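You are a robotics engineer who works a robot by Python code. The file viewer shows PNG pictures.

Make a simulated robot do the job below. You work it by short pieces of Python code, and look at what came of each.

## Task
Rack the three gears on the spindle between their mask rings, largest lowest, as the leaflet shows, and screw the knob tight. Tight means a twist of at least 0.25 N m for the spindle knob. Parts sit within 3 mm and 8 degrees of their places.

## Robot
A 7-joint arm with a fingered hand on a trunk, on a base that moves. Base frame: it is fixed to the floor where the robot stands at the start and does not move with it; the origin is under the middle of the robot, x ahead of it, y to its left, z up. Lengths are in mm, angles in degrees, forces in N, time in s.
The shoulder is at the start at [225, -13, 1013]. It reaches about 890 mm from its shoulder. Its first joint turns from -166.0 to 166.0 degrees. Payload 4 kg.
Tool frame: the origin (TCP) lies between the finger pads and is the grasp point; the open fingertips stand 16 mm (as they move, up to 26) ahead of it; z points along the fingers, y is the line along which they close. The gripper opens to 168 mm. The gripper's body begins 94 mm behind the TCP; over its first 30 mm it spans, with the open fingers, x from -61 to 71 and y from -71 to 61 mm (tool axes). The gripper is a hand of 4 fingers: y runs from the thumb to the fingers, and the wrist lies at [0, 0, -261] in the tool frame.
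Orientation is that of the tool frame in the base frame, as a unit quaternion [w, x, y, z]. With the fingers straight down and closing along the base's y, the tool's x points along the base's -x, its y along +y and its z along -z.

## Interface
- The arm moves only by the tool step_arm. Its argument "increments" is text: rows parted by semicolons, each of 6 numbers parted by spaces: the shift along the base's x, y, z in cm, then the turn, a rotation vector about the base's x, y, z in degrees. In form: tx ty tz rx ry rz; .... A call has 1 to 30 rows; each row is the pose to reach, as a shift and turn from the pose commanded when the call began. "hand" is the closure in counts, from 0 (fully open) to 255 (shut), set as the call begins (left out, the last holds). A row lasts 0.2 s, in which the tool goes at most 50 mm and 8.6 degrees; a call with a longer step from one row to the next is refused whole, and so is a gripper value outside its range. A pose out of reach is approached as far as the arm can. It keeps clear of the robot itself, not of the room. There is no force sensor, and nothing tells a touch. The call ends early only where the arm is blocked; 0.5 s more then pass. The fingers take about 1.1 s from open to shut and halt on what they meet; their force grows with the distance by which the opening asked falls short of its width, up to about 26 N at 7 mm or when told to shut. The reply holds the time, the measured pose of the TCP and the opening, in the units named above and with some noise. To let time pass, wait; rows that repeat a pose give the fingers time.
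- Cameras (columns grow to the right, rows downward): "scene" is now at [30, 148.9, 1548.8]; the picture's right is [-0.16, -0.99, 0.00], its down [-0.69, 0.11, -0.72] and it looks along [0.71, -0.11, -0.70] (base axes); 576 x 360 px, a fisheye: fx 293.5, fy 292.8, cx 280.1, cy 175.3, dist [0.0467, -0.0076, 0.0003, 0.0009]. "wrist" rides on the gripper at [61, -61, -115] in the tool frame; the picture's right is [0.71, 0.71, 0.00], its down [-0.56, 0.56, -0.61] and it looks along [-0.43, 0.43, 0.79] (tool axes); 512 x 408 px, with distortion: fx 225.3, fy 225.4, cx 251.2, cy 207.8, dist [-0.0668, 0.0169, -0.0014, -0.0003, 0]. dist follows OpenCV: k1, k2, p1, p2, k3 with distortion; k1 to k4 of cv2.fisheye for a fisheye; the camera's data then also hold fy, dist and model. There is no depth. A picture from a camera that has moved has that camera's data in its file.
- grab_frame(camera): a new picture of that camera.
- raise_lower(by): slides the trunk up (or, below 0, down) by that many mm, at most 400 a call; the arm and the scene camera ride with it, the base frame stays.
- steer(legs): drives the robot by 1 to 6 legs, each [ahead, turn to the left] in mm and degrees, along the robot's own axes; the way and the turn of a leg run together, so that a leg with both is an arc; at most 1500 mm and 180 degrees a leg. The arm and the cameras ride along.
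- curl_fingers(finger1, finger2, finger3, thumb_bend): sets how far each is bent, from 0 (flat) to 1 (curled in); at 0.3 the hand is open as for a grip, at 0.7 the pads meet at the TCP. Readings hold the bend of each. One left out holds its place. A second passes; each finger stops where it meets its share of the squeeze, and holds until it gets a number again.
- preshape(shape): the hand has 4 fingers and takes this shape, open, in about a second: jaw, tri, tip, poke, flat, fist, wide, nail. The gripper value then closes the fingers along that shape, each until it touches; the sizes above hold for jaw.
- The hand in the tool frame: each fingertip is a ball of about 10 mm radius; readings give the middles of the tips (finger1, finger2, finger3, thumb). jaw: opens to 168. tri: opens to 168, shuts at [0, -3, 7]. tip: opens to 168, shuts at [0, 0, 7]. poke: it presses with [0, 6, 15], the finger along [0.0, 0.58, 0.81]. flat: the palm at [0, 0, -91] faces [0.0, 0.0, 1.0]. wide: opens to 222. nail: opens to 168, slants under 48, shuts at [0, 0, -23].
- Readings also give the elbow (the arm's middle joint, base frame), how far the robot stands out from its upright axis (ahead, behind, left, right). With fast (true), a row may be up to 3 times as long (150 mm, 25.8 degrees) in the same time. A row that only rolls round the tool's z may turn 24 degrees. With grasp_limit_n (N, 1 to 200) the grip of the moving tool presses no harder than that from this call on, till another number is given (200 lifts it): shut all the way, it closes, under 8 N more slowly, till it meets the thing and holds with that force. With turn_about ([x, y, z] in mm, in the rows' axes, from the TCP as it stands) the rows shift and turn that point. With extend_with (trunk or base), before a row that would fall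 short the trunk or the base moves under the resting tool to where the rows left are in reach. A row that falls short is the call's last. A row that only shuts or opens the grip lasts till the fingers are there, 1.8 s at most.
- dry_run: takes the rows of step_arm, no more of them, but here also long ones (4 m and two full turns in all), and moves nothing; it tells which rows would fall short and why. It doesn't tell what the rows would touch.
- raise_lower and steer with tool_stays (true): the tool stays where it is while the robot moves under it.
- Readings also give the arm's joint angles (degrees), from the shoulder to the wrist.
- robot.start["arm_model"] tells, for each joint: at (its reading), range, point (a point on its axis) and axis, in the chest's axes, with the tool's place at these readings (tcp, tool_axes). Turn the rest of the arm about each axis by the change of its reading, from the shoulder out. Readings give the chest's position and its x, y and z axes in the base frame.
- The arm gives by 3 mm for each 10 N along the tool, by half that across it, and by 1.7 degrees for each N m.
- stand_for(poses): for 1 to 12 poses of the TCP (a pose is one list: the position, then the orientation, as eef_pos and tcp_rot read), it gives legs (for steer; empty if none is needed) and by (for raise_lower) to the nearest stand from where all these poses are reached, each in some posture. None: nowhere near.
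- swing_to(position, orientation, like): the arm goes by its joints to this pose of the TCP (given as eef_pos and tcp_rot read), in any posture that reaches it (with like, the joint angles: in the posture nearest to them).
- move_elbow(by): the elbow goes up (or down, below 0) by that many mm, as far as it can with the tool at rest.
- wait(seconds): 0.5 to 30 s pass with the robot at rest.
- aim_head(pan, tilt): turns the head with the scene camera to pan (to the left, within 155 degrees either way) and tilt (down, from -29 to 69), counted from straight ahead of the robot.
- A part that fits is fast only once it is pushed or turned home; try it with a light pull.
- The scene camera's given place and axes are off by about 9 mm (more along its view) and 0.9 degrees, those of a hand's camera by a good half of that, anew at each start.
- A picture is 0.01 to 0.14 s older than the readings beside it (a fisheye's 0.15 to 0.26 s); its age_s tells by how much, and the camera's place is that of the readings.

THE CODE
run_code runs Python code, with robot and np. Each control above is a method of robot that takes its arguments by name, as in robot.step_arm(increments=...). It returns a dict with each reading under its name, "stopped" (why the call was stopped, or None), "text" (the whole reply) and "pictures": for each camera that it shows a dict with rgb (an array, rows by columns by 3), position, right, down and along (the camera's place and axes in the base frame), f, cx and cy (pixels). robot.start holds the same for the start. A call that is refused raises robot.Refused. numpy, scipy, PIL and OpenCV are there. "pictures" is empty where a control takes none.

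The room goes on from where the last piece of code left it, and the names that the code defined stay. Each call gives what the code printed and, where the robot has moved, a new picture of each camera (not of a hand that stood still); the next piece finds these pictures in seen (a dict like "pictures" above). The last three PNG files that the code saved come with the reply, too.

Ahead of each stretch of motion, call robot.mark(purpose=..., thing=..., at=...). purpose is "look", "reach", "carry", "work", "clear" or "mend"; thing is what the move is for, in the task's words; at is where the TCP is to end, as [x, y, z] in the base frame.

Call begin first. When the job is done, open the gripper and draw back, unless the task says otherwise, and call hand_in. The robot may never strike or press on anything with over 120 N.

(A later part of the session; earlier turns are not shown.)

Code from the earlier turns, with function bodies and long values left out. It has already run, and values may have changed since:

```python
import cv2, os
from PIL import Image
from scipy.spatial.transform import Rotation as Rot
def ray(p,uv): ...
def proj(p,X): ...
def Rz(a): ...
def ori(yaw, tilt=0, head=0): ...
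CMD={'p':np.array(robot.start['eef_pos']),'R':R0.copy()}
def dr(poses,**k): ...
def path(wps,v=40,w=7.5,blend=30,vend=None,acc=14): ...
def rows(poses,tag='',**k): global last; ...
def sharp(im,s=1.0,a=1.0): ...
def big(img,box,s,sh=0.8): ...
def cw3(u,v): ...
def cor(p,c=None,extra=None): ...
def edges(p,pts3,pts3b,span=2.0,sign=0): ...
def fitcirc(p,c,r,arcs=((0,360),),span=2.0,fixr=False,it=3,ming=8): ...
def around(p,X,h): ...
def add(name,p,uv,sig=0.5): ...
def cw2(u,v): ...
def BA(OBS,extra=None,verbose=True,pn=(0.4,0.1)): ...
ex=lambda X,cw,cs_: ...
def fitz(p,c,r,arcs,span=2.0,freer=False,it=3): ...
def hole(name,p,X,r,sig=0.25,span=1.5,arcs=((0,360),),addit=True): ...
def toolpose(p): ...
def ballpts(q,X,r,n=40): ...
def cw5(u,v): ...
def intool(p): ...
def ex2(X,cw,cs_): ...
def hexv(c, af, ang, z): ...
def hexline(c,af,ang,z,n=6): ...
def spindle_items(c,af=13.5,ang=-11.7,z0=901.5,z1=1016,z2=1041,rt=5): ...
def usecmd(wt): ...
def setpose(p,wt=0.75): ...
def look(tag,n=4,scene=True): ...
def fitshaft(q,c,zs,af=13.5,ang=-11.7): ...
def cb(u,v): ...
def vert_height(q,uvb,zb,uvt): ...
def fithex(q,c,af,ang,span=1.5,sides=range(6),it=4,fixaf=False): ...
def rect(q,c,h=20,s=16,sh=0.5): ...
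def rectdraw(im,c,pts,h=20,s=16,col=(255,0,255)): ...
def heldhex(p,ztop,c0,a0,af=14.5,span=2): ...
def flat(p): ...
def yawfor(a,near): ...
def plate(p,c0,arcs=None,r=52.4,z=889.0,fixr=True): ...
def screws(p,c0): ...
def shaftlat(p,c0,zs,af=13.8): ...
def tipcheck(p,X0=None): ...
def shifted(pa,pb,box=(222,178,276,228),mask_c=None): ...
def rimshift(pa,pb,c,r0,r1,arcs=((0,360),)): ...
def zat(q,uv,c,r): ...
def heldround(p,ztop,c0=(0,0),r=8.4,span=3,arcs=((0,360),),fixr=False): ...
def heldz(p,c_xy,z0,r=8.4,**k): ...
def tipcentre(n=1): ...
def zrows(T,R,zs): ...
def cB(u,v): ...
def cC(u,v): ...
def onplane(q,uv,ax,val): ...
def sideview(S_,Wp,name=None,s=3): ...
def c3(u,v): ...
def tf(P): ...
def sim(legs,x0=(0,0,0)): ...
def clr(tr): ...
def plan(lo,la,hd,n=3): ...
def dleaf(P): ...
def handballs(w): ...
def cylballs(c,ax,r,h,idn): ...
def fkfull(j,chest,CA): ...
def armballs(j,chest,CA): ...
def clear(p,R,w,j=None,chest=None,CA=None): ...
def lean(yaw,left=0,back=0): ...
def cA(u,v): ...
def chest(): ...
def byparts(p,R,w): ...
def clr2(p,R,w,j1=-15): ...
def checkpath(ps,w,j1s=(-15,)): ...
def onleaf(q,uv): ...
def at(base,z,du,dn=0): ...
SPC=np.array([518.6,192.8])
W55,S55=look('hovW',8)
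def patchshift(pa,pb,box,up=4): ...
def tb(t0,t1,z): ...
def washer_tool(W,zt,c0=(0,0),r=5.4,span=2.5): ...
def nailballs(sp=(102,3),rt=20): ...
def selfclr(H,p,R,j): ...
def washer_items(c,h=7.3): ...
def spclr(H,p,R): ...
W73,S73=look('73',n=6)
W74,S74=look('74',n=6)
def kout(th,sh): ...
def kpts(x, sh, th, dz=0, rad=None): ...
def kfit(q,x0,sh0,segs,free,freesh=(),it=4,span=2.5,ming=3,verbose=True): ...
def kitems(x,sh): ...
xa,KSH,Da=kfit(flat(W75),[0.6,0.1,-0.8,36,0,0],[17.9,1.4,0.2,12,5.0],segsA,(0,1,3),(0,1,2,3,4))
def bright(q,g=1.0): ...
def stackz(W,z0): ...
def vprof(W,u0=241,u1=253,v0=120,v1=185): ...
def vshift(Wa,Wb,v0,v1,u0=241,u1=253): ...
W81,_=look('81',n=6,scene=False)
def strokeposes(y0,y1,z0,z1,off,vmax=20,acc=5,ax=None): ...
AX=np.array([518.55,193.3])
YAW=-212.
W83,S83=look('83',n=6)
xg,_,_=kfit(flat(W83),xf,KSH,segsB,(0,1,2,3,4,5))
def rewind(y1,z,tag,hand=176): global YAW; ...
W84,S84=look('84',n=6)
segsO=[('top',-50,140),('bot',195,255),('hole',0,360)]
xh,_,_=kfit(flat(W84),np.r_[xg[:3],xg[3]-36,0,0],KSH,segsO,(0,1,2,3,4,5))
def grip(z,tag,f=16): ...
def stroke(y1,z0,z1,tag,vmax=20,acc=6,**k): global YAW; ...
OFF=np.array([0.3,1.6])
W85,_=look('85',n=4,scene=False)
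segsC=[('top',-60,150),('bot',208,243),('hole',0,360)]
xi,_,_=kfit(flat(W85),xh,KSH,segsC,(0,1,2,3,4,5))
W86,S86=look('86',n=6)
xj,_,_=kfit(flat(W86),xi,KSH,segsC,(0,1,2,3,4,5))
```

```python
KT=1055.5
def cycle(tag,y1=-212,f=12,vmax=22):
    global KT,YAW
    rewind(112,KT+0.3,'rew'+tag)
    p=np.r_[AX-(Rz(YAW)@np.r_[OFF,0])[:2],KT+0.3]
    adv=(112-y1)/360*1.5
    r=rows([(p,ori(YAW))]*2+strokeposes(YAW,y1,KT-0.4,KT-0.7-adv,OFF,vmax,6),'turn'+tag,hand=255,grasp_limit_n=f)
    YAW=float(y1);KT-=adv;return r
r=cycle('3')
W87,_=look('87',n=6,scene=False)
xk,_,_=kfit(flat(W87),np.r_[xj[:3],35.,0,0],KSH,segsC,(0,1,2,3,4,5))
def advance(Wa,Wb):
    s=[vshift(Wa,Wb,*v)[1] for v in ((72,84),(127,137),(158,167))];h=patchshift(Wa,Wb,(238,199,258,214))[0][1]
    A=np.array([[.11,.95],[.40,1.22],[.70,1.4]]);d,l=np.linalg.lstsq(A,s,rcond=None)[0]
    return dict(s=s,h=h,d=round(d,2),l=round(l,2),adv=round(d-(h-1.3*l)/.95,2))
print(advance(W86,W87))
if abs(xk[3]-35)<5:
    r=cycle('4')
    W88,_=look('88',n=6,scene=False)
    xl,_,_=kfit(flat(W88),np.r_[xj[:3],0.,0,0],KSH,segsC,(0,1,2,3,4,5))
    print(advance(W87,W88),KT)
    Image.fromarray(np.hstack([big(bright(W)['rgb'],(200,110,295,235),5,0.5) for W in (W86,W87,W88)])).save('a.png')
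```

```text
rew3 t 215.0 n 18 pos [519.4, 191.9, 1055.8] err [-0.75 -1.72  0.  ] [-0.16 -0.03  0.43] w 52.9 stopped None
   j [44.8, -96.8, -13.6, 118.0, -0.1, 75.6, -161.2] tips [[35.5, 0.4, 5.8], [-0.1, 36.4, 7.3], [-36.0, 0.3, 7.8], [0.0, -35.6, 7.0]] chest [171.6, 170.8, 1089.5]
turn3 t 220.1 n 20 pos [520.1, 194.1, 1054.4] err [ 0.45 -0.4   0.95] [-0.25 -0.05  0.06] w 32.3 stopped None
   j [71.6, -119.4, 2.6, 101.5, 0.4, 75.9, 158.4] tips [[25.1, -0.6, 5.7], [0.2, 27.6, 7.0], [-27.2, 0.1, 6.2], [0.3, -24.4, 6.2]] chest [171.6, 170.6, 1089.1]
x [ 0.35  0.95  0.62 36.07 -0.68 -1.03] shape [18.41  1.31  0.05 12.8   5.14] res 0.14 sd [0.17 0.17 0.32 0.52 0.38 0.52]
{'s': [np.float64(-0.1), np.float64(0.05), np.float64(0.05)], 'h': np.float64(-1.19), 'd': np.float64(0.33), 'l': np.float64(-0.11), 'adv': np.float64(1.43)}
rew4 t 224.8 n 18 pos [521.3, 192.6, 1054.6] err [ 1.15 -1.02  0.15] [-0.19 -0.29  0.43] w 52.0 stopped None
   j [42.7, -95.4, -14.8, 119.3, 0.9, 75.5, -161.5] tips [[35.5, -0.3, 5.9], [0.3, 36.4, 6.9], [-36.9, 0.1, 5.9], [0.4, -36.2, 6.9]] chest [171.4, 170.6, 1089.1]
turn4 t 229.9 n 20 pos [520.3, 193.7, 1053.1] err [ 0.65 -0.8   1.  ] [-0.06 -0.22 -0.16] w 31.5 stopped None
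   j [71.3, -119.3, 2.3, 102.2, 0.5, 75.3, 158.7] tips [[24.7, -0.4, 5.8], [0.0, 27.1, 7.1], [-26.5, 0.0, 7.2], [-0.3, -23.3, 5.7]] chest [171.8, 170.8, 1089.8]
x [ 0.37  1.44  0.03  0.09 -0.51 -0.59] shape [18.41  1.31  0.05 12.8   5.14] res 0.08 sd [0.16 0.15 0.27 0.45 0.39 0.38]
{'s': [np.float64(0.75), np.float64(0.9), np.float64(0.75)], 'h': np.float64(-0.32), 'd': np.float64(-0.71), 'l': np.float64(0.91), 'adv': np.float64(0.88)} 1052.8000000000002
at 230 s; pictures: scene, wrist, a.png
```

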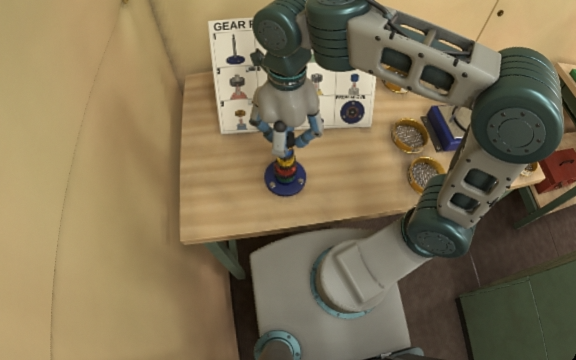

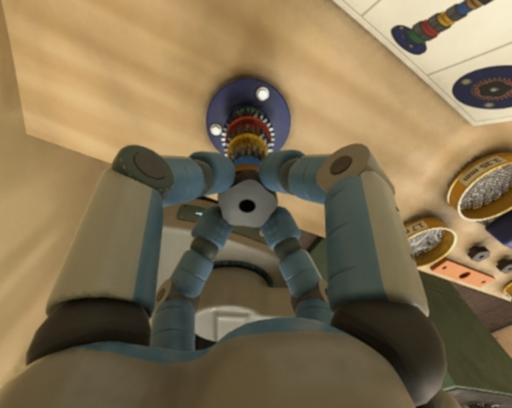

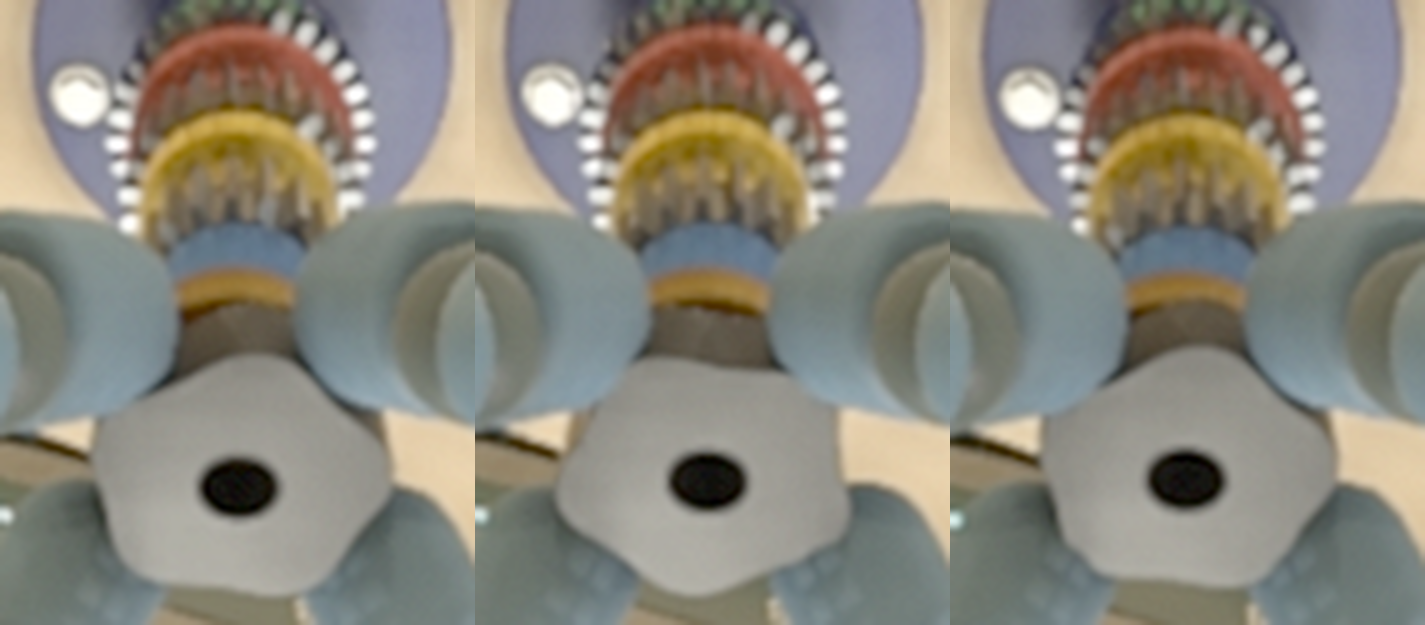

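```python
r=cycle('5',f=10,vmax=20)
W89,_=look('89',n=6,scene=False)
def phi_of(W,x0):
    best=None
    for ph in range(0,72,9):
        q=flat(W);th=np.radians(np.arange(-60,150,3.));x=np.r_[x0[:3],ph,0,0]
        A=kpts(x,KSH,th-np.radians(ph));B=kpts(x,KSH,th-np.radians(ph)+.01);uv,g,ok=edges(q,A,B,1.0)
        sc=np.mean(g*ok)
        if best is None or sc>best[0]:best=(sc,ph)
    x,_,_=kfit(flat(W),np.r_[x0[:3],best[1],0,0],KSH,segsC,(0,1,3),verbose=False)
    x,_,_=kfit(flat(W),x,KSH,segsC,(0,1,2,3,4,5));return x
xm=phi_of(W89,xl)
print(advance(W88,W89),KT)
Image.fromarray(np.hstack([big(bright(W)['rgb'],(200,110,295,235),7,0.5) for W in (W87,W89)])).save('a.png')
```

```text
rew5 t 234.8 n 18 pos [520.4, 193.5, 1053.6] err [ 0.25 -0.12  0.5 ] [0.16 0.03 0.27] w 52.2 stopped None
   j [42.9, -95.0, -14.7, 119.4, -0.3, 75.2, -160.9] tips [[35.8, 0.6, 6.9], [-0.3, 34.7, 6.6], [-36.4, 0.3, 6.6], [0.0, -35.9, 7.1]] chest [171.6, 170.7, 1089.0]
turn5 t 240.3 n 21 pos [519.1, 194.7, 1051.0] err [-0.55  0.2   0.25] [-0.03 -0.11  0.68] w 32.6 stopped None
   j [70.9, -118.9, 2.1, 102.6, 0.2, 75.2, 158.0] tips [[25.4, 0.0, 6.3], [-0.3, 27.2, 5.4], [-26.6, 0.5, 7.1], [-1.2, -23.1, 6.7]] chest [172.6, 169.9, 1089.2]
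x [ 0.19  1.59  0.92  6.19 -0.2  -0.05] shape [18.41  1.31  0.05 12.8   5.14] res 0.07 sd [0.12 0.12 0.21 0.39 0.37 0.36]
{'s': [np.float64(0.35), np.float64(0.55), np.float64(0.75)], 'h': np.float64(1.23), 'd': np.float64(0.44), 'l': np.float64(0.31), 'adv': np.float64(-0.43)} 1051.4500000000003
at 240 s; pictures: scene, wrist, a.png
```

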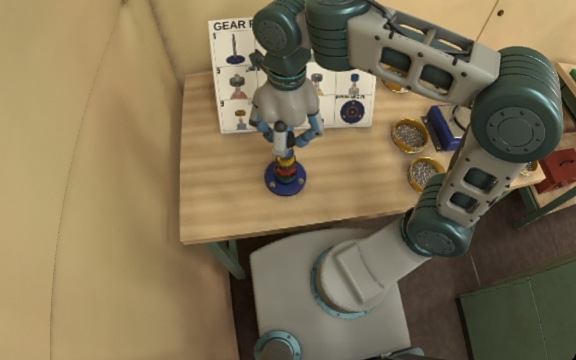

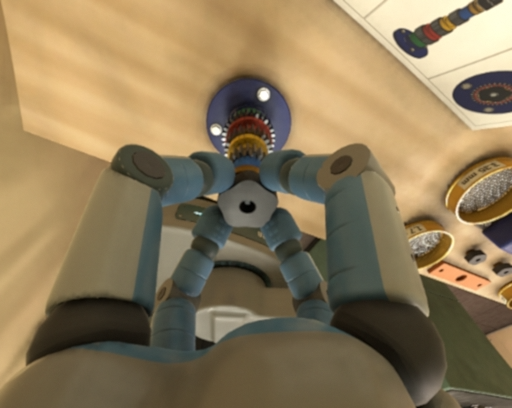

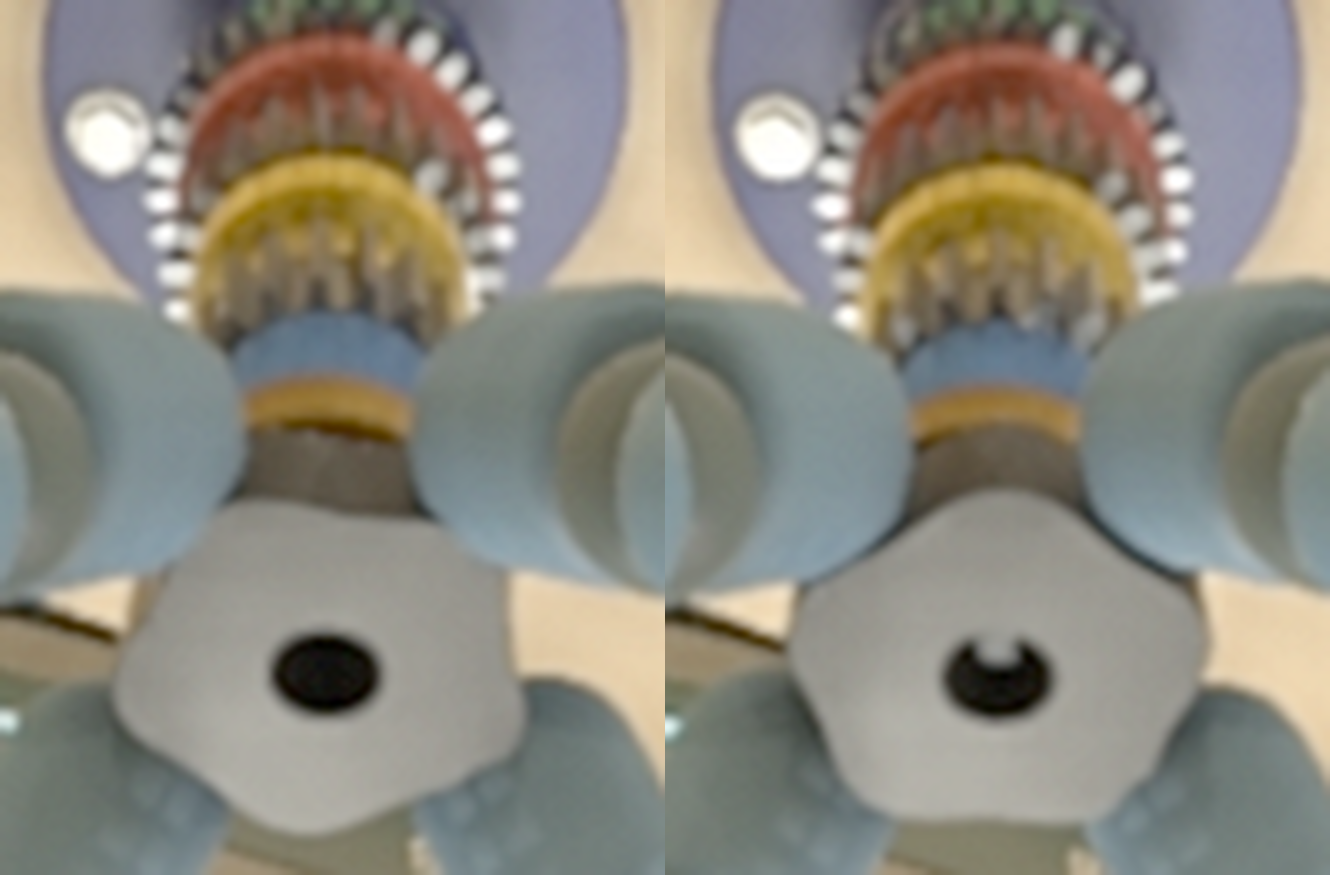

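```python
def tooltwist(n=6):
    """mean yaw error of the tool (deg) from several still pictures' camera data"""
    out=[]
    for i in range(n):
        p=robot.grab_frame(camera='wrist')['pictures']['wrist'];t,R=toolpose(p)
        out.append(np.degrees(Rot.from_matrix(R@CMD['R'].T).as_rotvec())[2])
    return np.round(out,2)
print('before',tooltwist(3))
z=CMD['p'][2]
ps=[(CMD['p'].copy(),CMD['R'])]*2+strokeposes(YAW,-220,z,z,OFF,1.6,1.6)
r=rows(ps,'tight',hand=255,grasp_limit_n=20);YAW=-220.
W90,_=look('90',n=6,scene=False)
xn=phi_of(W90,xm)
print('after',tooltwist(3))
print('screws',patchshift(W89,W90,(209,120,226,137)))
Image.fromarray(np.hstack([big(bright(W)['rgb'],(200,110,295,235),7,0.5) for W in (W89,W90)])).save('a.png')
```

```text
before [0.76 0.76 0.76]
tight t 242.2 n 7 pos [518.2, 194.3, 1050.0] err [-1.61 -0.03 -0.75] [-0.15 -0.07  1.97] w 33.5 stopped None
   j [71.2, -119.4, 2.3, 102.4, 0.8, 75.2, 164.5] tips [[25.4, 0.0, 6.3], [-0.3, 27.2, 5.4], [-25.2, 0.2, 6.1], [-1.2, -23.1, 6.7]] chest [172.3, 169.7, 1089.2]
x [-0.57  1.33  1.34 13.18 -0.52 -0.21] shape [18.41  1.31  0.05 12.8   5.14] res 0.07 sd [0.12 0.12 0.21 0.39 0.36 0.36]
after [1.82 1.82 1.82]
screws (array([0.76, 3.07]), np.float64(0.954))
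at 242 s; pictures: scene, wrist, a.png
```

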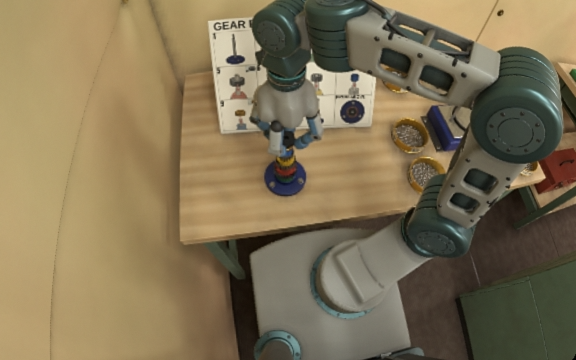

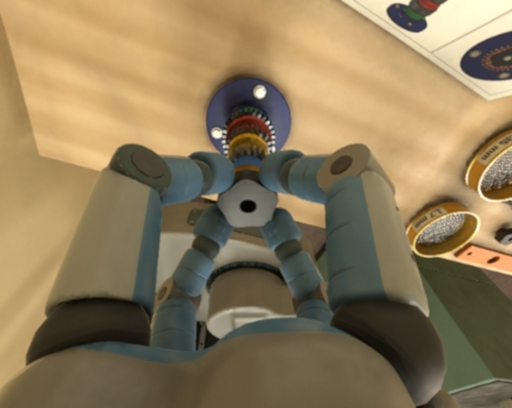

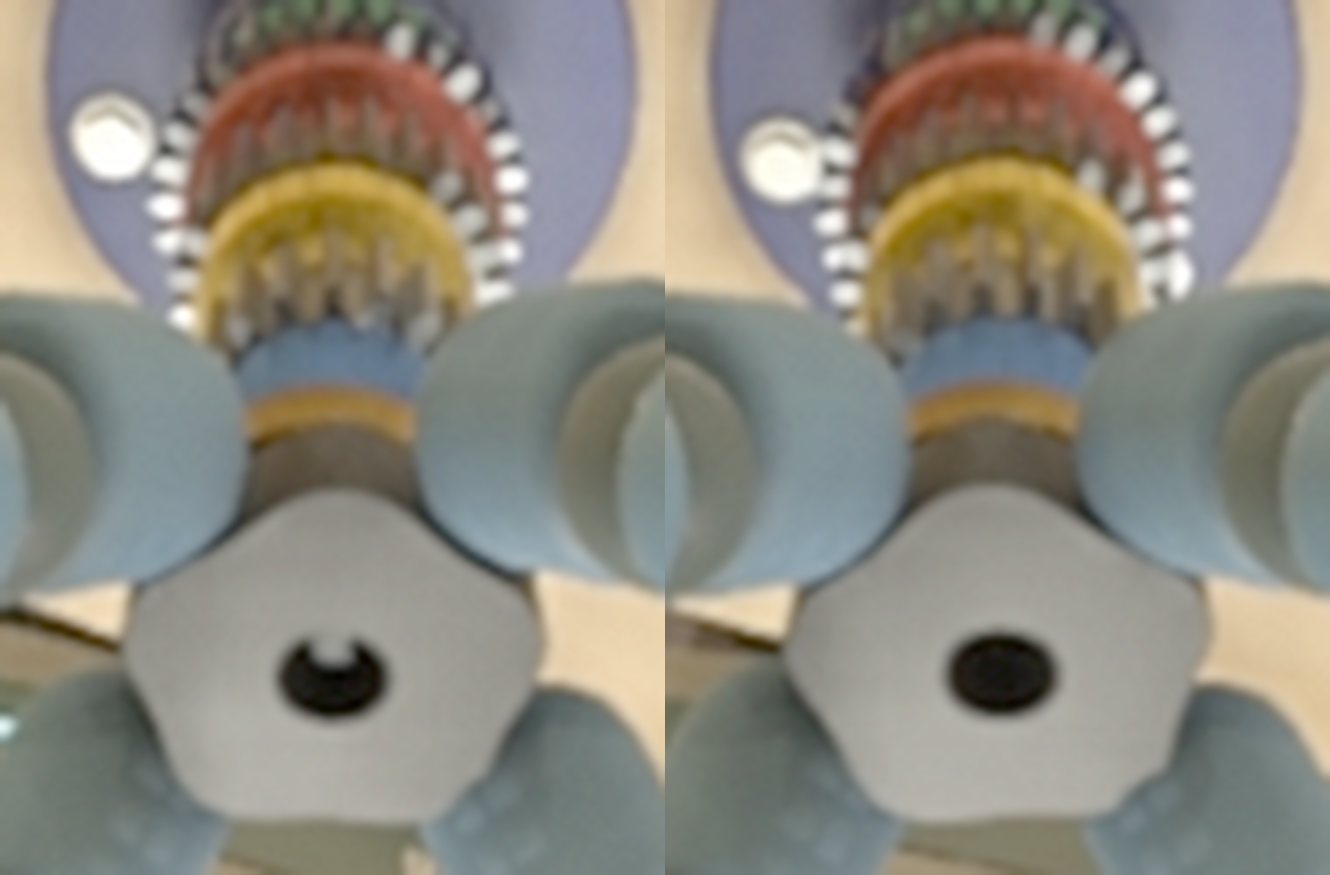

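```python
p0=CMD['p'].copy();R_0=CMD['R']
pe=np.array([520,338,1058.])
wp=[(np.r_[p0[:2],1092],ori(-212)),(np.array([520,285,1092.]),ori(-160)),(pe,ori(-135))]
ps=[(p0,R_0)]*2+path(wp,v=24,w=7.5,blend=22,acc=7)
print(len(ps),dr(ps));print(checkpath(ps[2::2],168,(40,)))
HO=handballs(168)
def knobclr(H,p,R):
    P=H[:,:3]@R.T+p;dr_=np.maximum(np.hypot(*(P[:,:2]-SPC).T)-np.where(P[:,2]<1010,27,20),0);dz=np.maximum(P[:,2]-1052,0)
    return (np.hypot(dr_,dz)-H[:,3]).min()
print('knob clearance',[int(knobclr(HO,p,R)) for p,R in ps])
assert min(knobclr(HO,p,R) for p,R in ps)>12
robot.mark(purpose='clear',thing='spindle knob',at=[float(v) for v in pe])
r=rows(ps,'away',hand=0)
W91,S91=look('91',n=8)
q=cor(W91);uv=proj(q,np.array([[*SPC,1052],[*SPC,889]]));print(uv)
u=int(uv[:,0].mean());Image.fromarray(big(W91['rgb'],(u-55,int(uv[1,1])-35,u+55,min(408,int(uv[0,1])+25)),6,0.6)).save('a.png')
Image.fromarray(big(S91['rgb'],(0,0,576,360),2,0.5)).save('s.png')
```

```text
17 every row is in reach
{'leaf': (123, 'tip', [520.0, 194.0, 1057.0]), 'wall': (42, 'cam', [520.0, 338.0, 1058.0]), 'back': (336, 'cam', [520.0, 194.0, 1057.0]), 'spindle': (31, 'tip', [520.0, 269.0, 1092.0])}
knob clearance [53, 53, 55, 59, 63, 59, 49, 38, 30, 25, 24, 24, 26, 38, 54, 66, 71]
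away t 247.3 n 17 pos [519.9, 336.6, 1057.6] err [-0.1 -1.4 -0.4] [-0.06 -0.15  0.28] w 167.7 stopped None
   j [46.9, -115.8, 11.7, 89.6, 0.4, 78.7, 102.3] tips [[93.3, 0.0, 6.5], [-0.1, 94.1, 7.2], [-92.8, 0.0, 6.9], [-0.4, -95.0, 6.7]] chest [172.0, 170.7, 1088.6]
[[246.31 308.32]
 [247.52 212.03]]
at 247 s; pictures: scene, wrist, a.png, s.png
```

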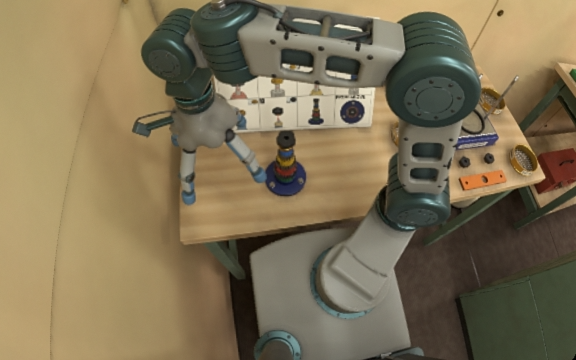

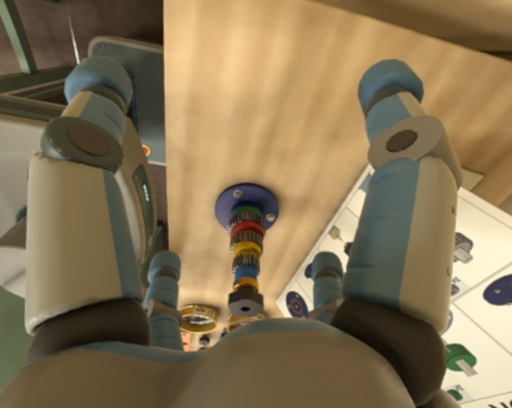

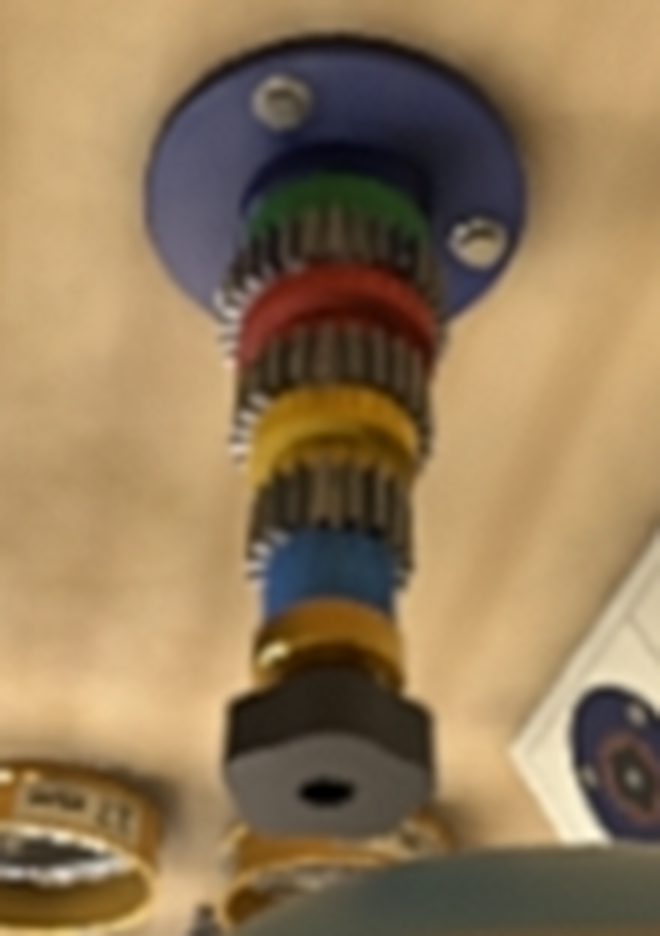

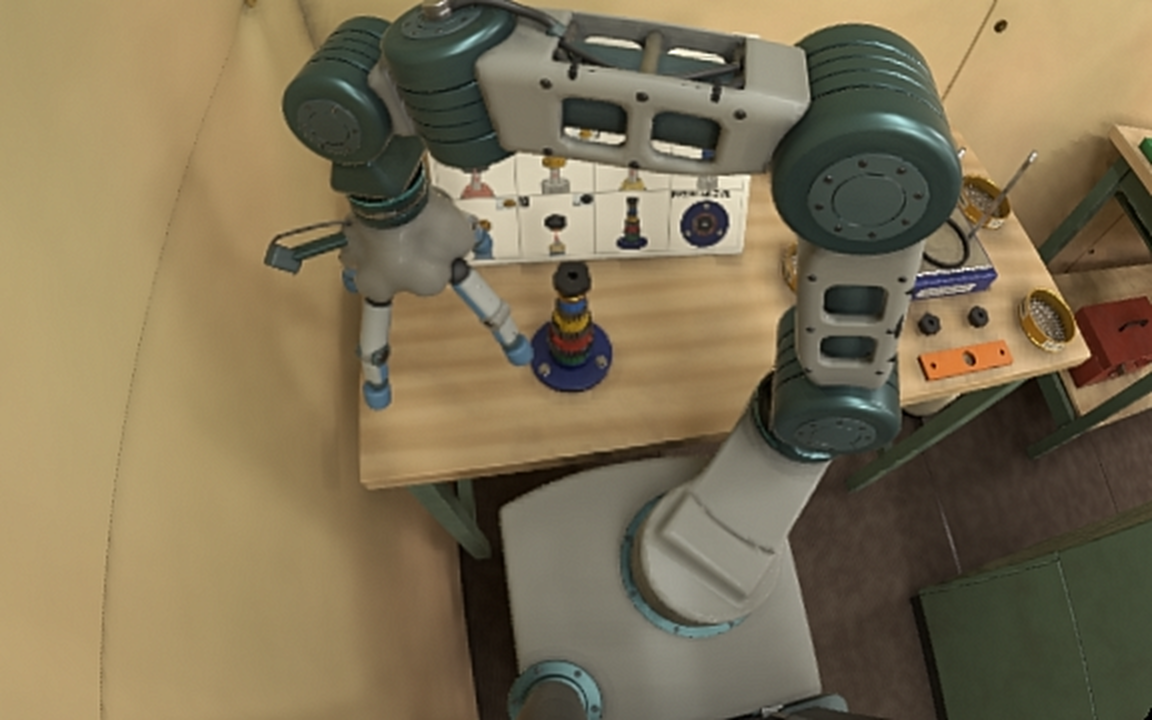

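```python
q=cor(W91)
c,rr,e,u=fitcirc(q,np.r_[SPC,889],51.6,span=3,arcs=((-30,35),(145,210)),fixr=True);print('plate',c,e)
ax=c[:2]
d=q['position'][:2]-ax;d/=np.linalg.norm(d);n=np.array([-d[1],d[0]])
# rectify onto the upright plane through the spindle's axis
s=6;zs=np.arange(1075,860,-1/s);us=np.arange(-45,45,1/s);U,Z=np.meshgrid(us,zs)
P=np.c_[ax[0]+U.ravel()*n[0],ax[1]+U.ravel()*n[1],Z.ravel()];uv=proj(q,P).reshape(*U.shape,2).astype(np.float32)
im=cv2.remap(sharp(bright(W91)['rgb'],1.0,0.7),uv[...,0],uv[...,1],cv2.INTER_CUBIC).copy()
for z in range(880,1071,10):
    r_=int((1075-z)*s);cv2.line(im,(0,r_),(25,r_),(255,0,0),1);cv2.putText(im,str(z),(28,r_+4),0,0.45,(255,0,0),1)
lf=big(W73['rgb'],(112,162,160,212),14,0.7)[::-1,::-1]
lf2=big(S74['rgb'],(303,94,329,130),16,0.7)
pad=np.full((im.shape[0],lf.shape[1],3),255,np.uint8);pad[:lf.shape[0]]=lf;pad[lf.shape[0]:lf.shape[0]+lf2.shape[0],:lf2.shape[1]]=lf2
Image.fromarray(np.hstack([im,pad])).save('a.png')
ck,rr,e,u=fitcirc(q,np.r_[ax,1051.5],5.0,span=2,ming=3)
uvk=np.ravel(proj(q,ck));dd=np.ravel(ray(q,uvk[None]));t=((ax-q['position'][:2])@d)/(dd[:2]@d);print('knob top on the axis',q['position']+t*dd)
Image.fromarray(np.vstack([big(S55['rgb'],(170,10,560,250),2.5,0.5),big(S74['rgb'],(170,10,560,250),2.5,0.5)])).save('s.png')
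print('leaflet shift since before the washer',patchshift(S55,S91,(335,98,372,128)))
```

```text
plate [516.93 193.95 889.  ] 0.4444384308402114
knob top on the axis [ 517.14  193.95 1052.98]
leaflet shift since before the washer (array([-0.13,  0.07]), np.float64(0.993))
at 247 s; pictures: a.png, s.png
```

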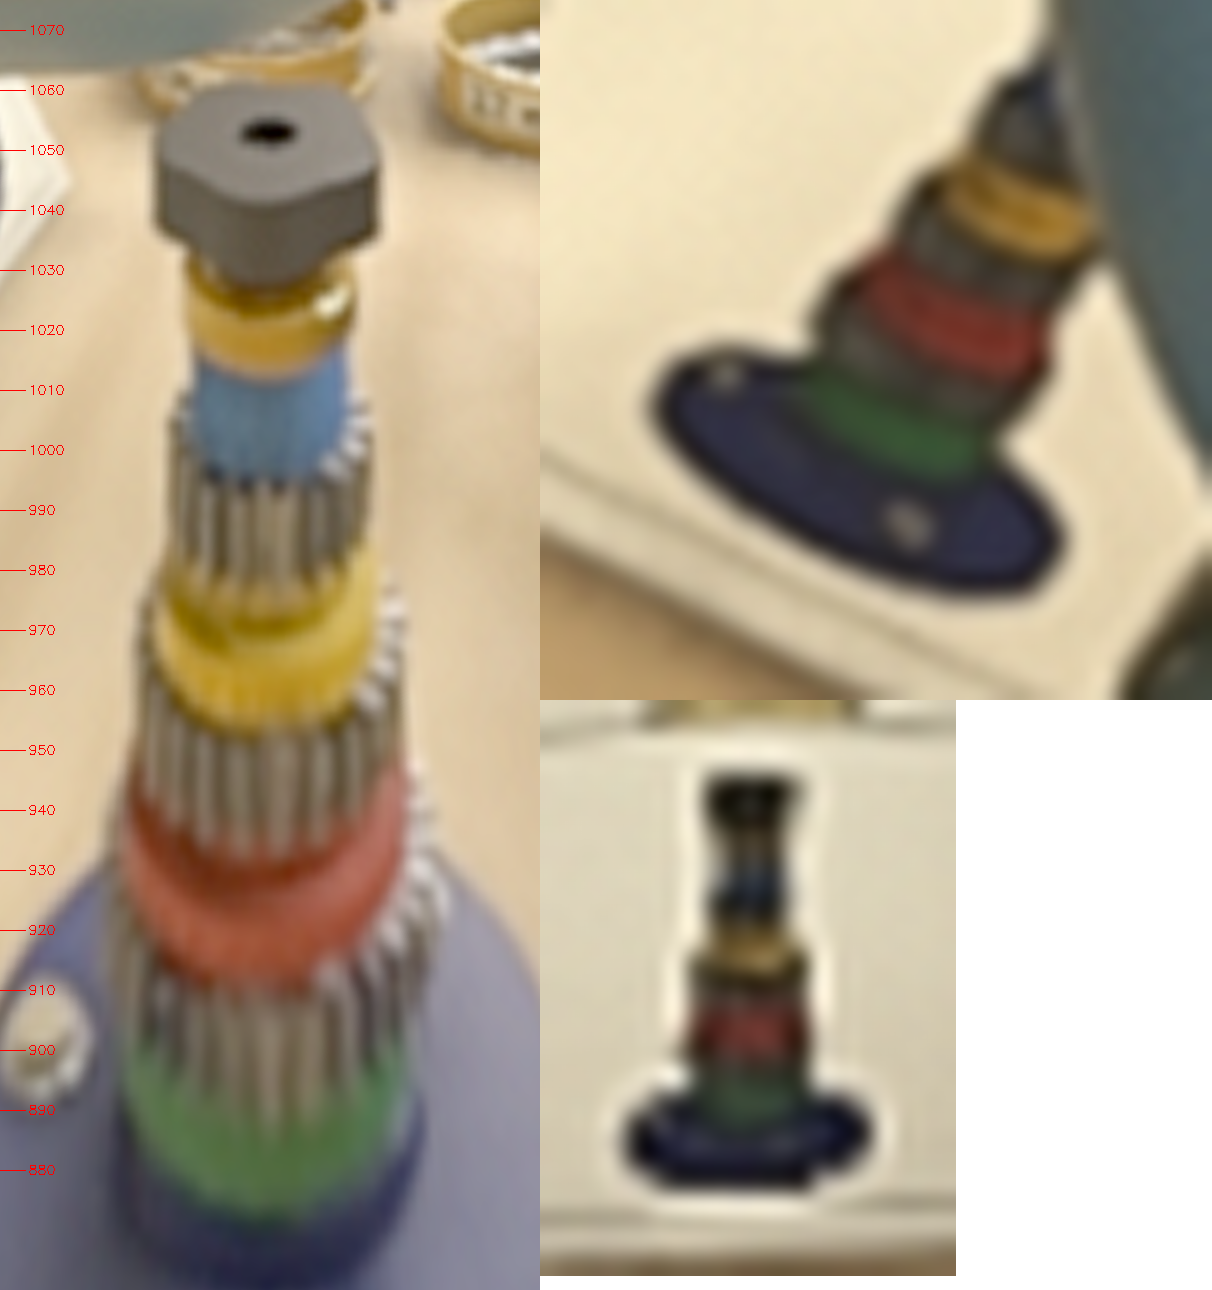

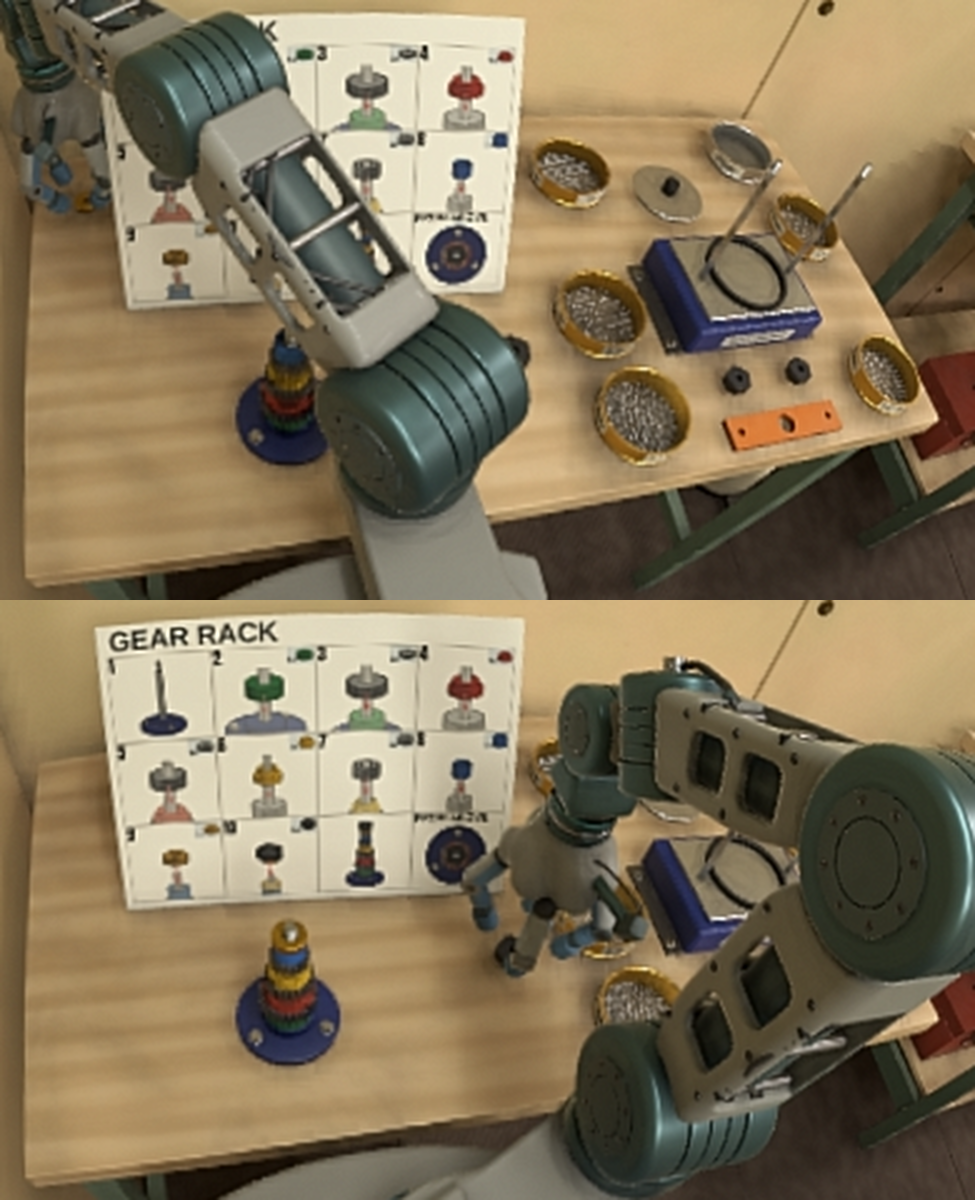

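Request:
hand_in()

```text
Handed in.
```

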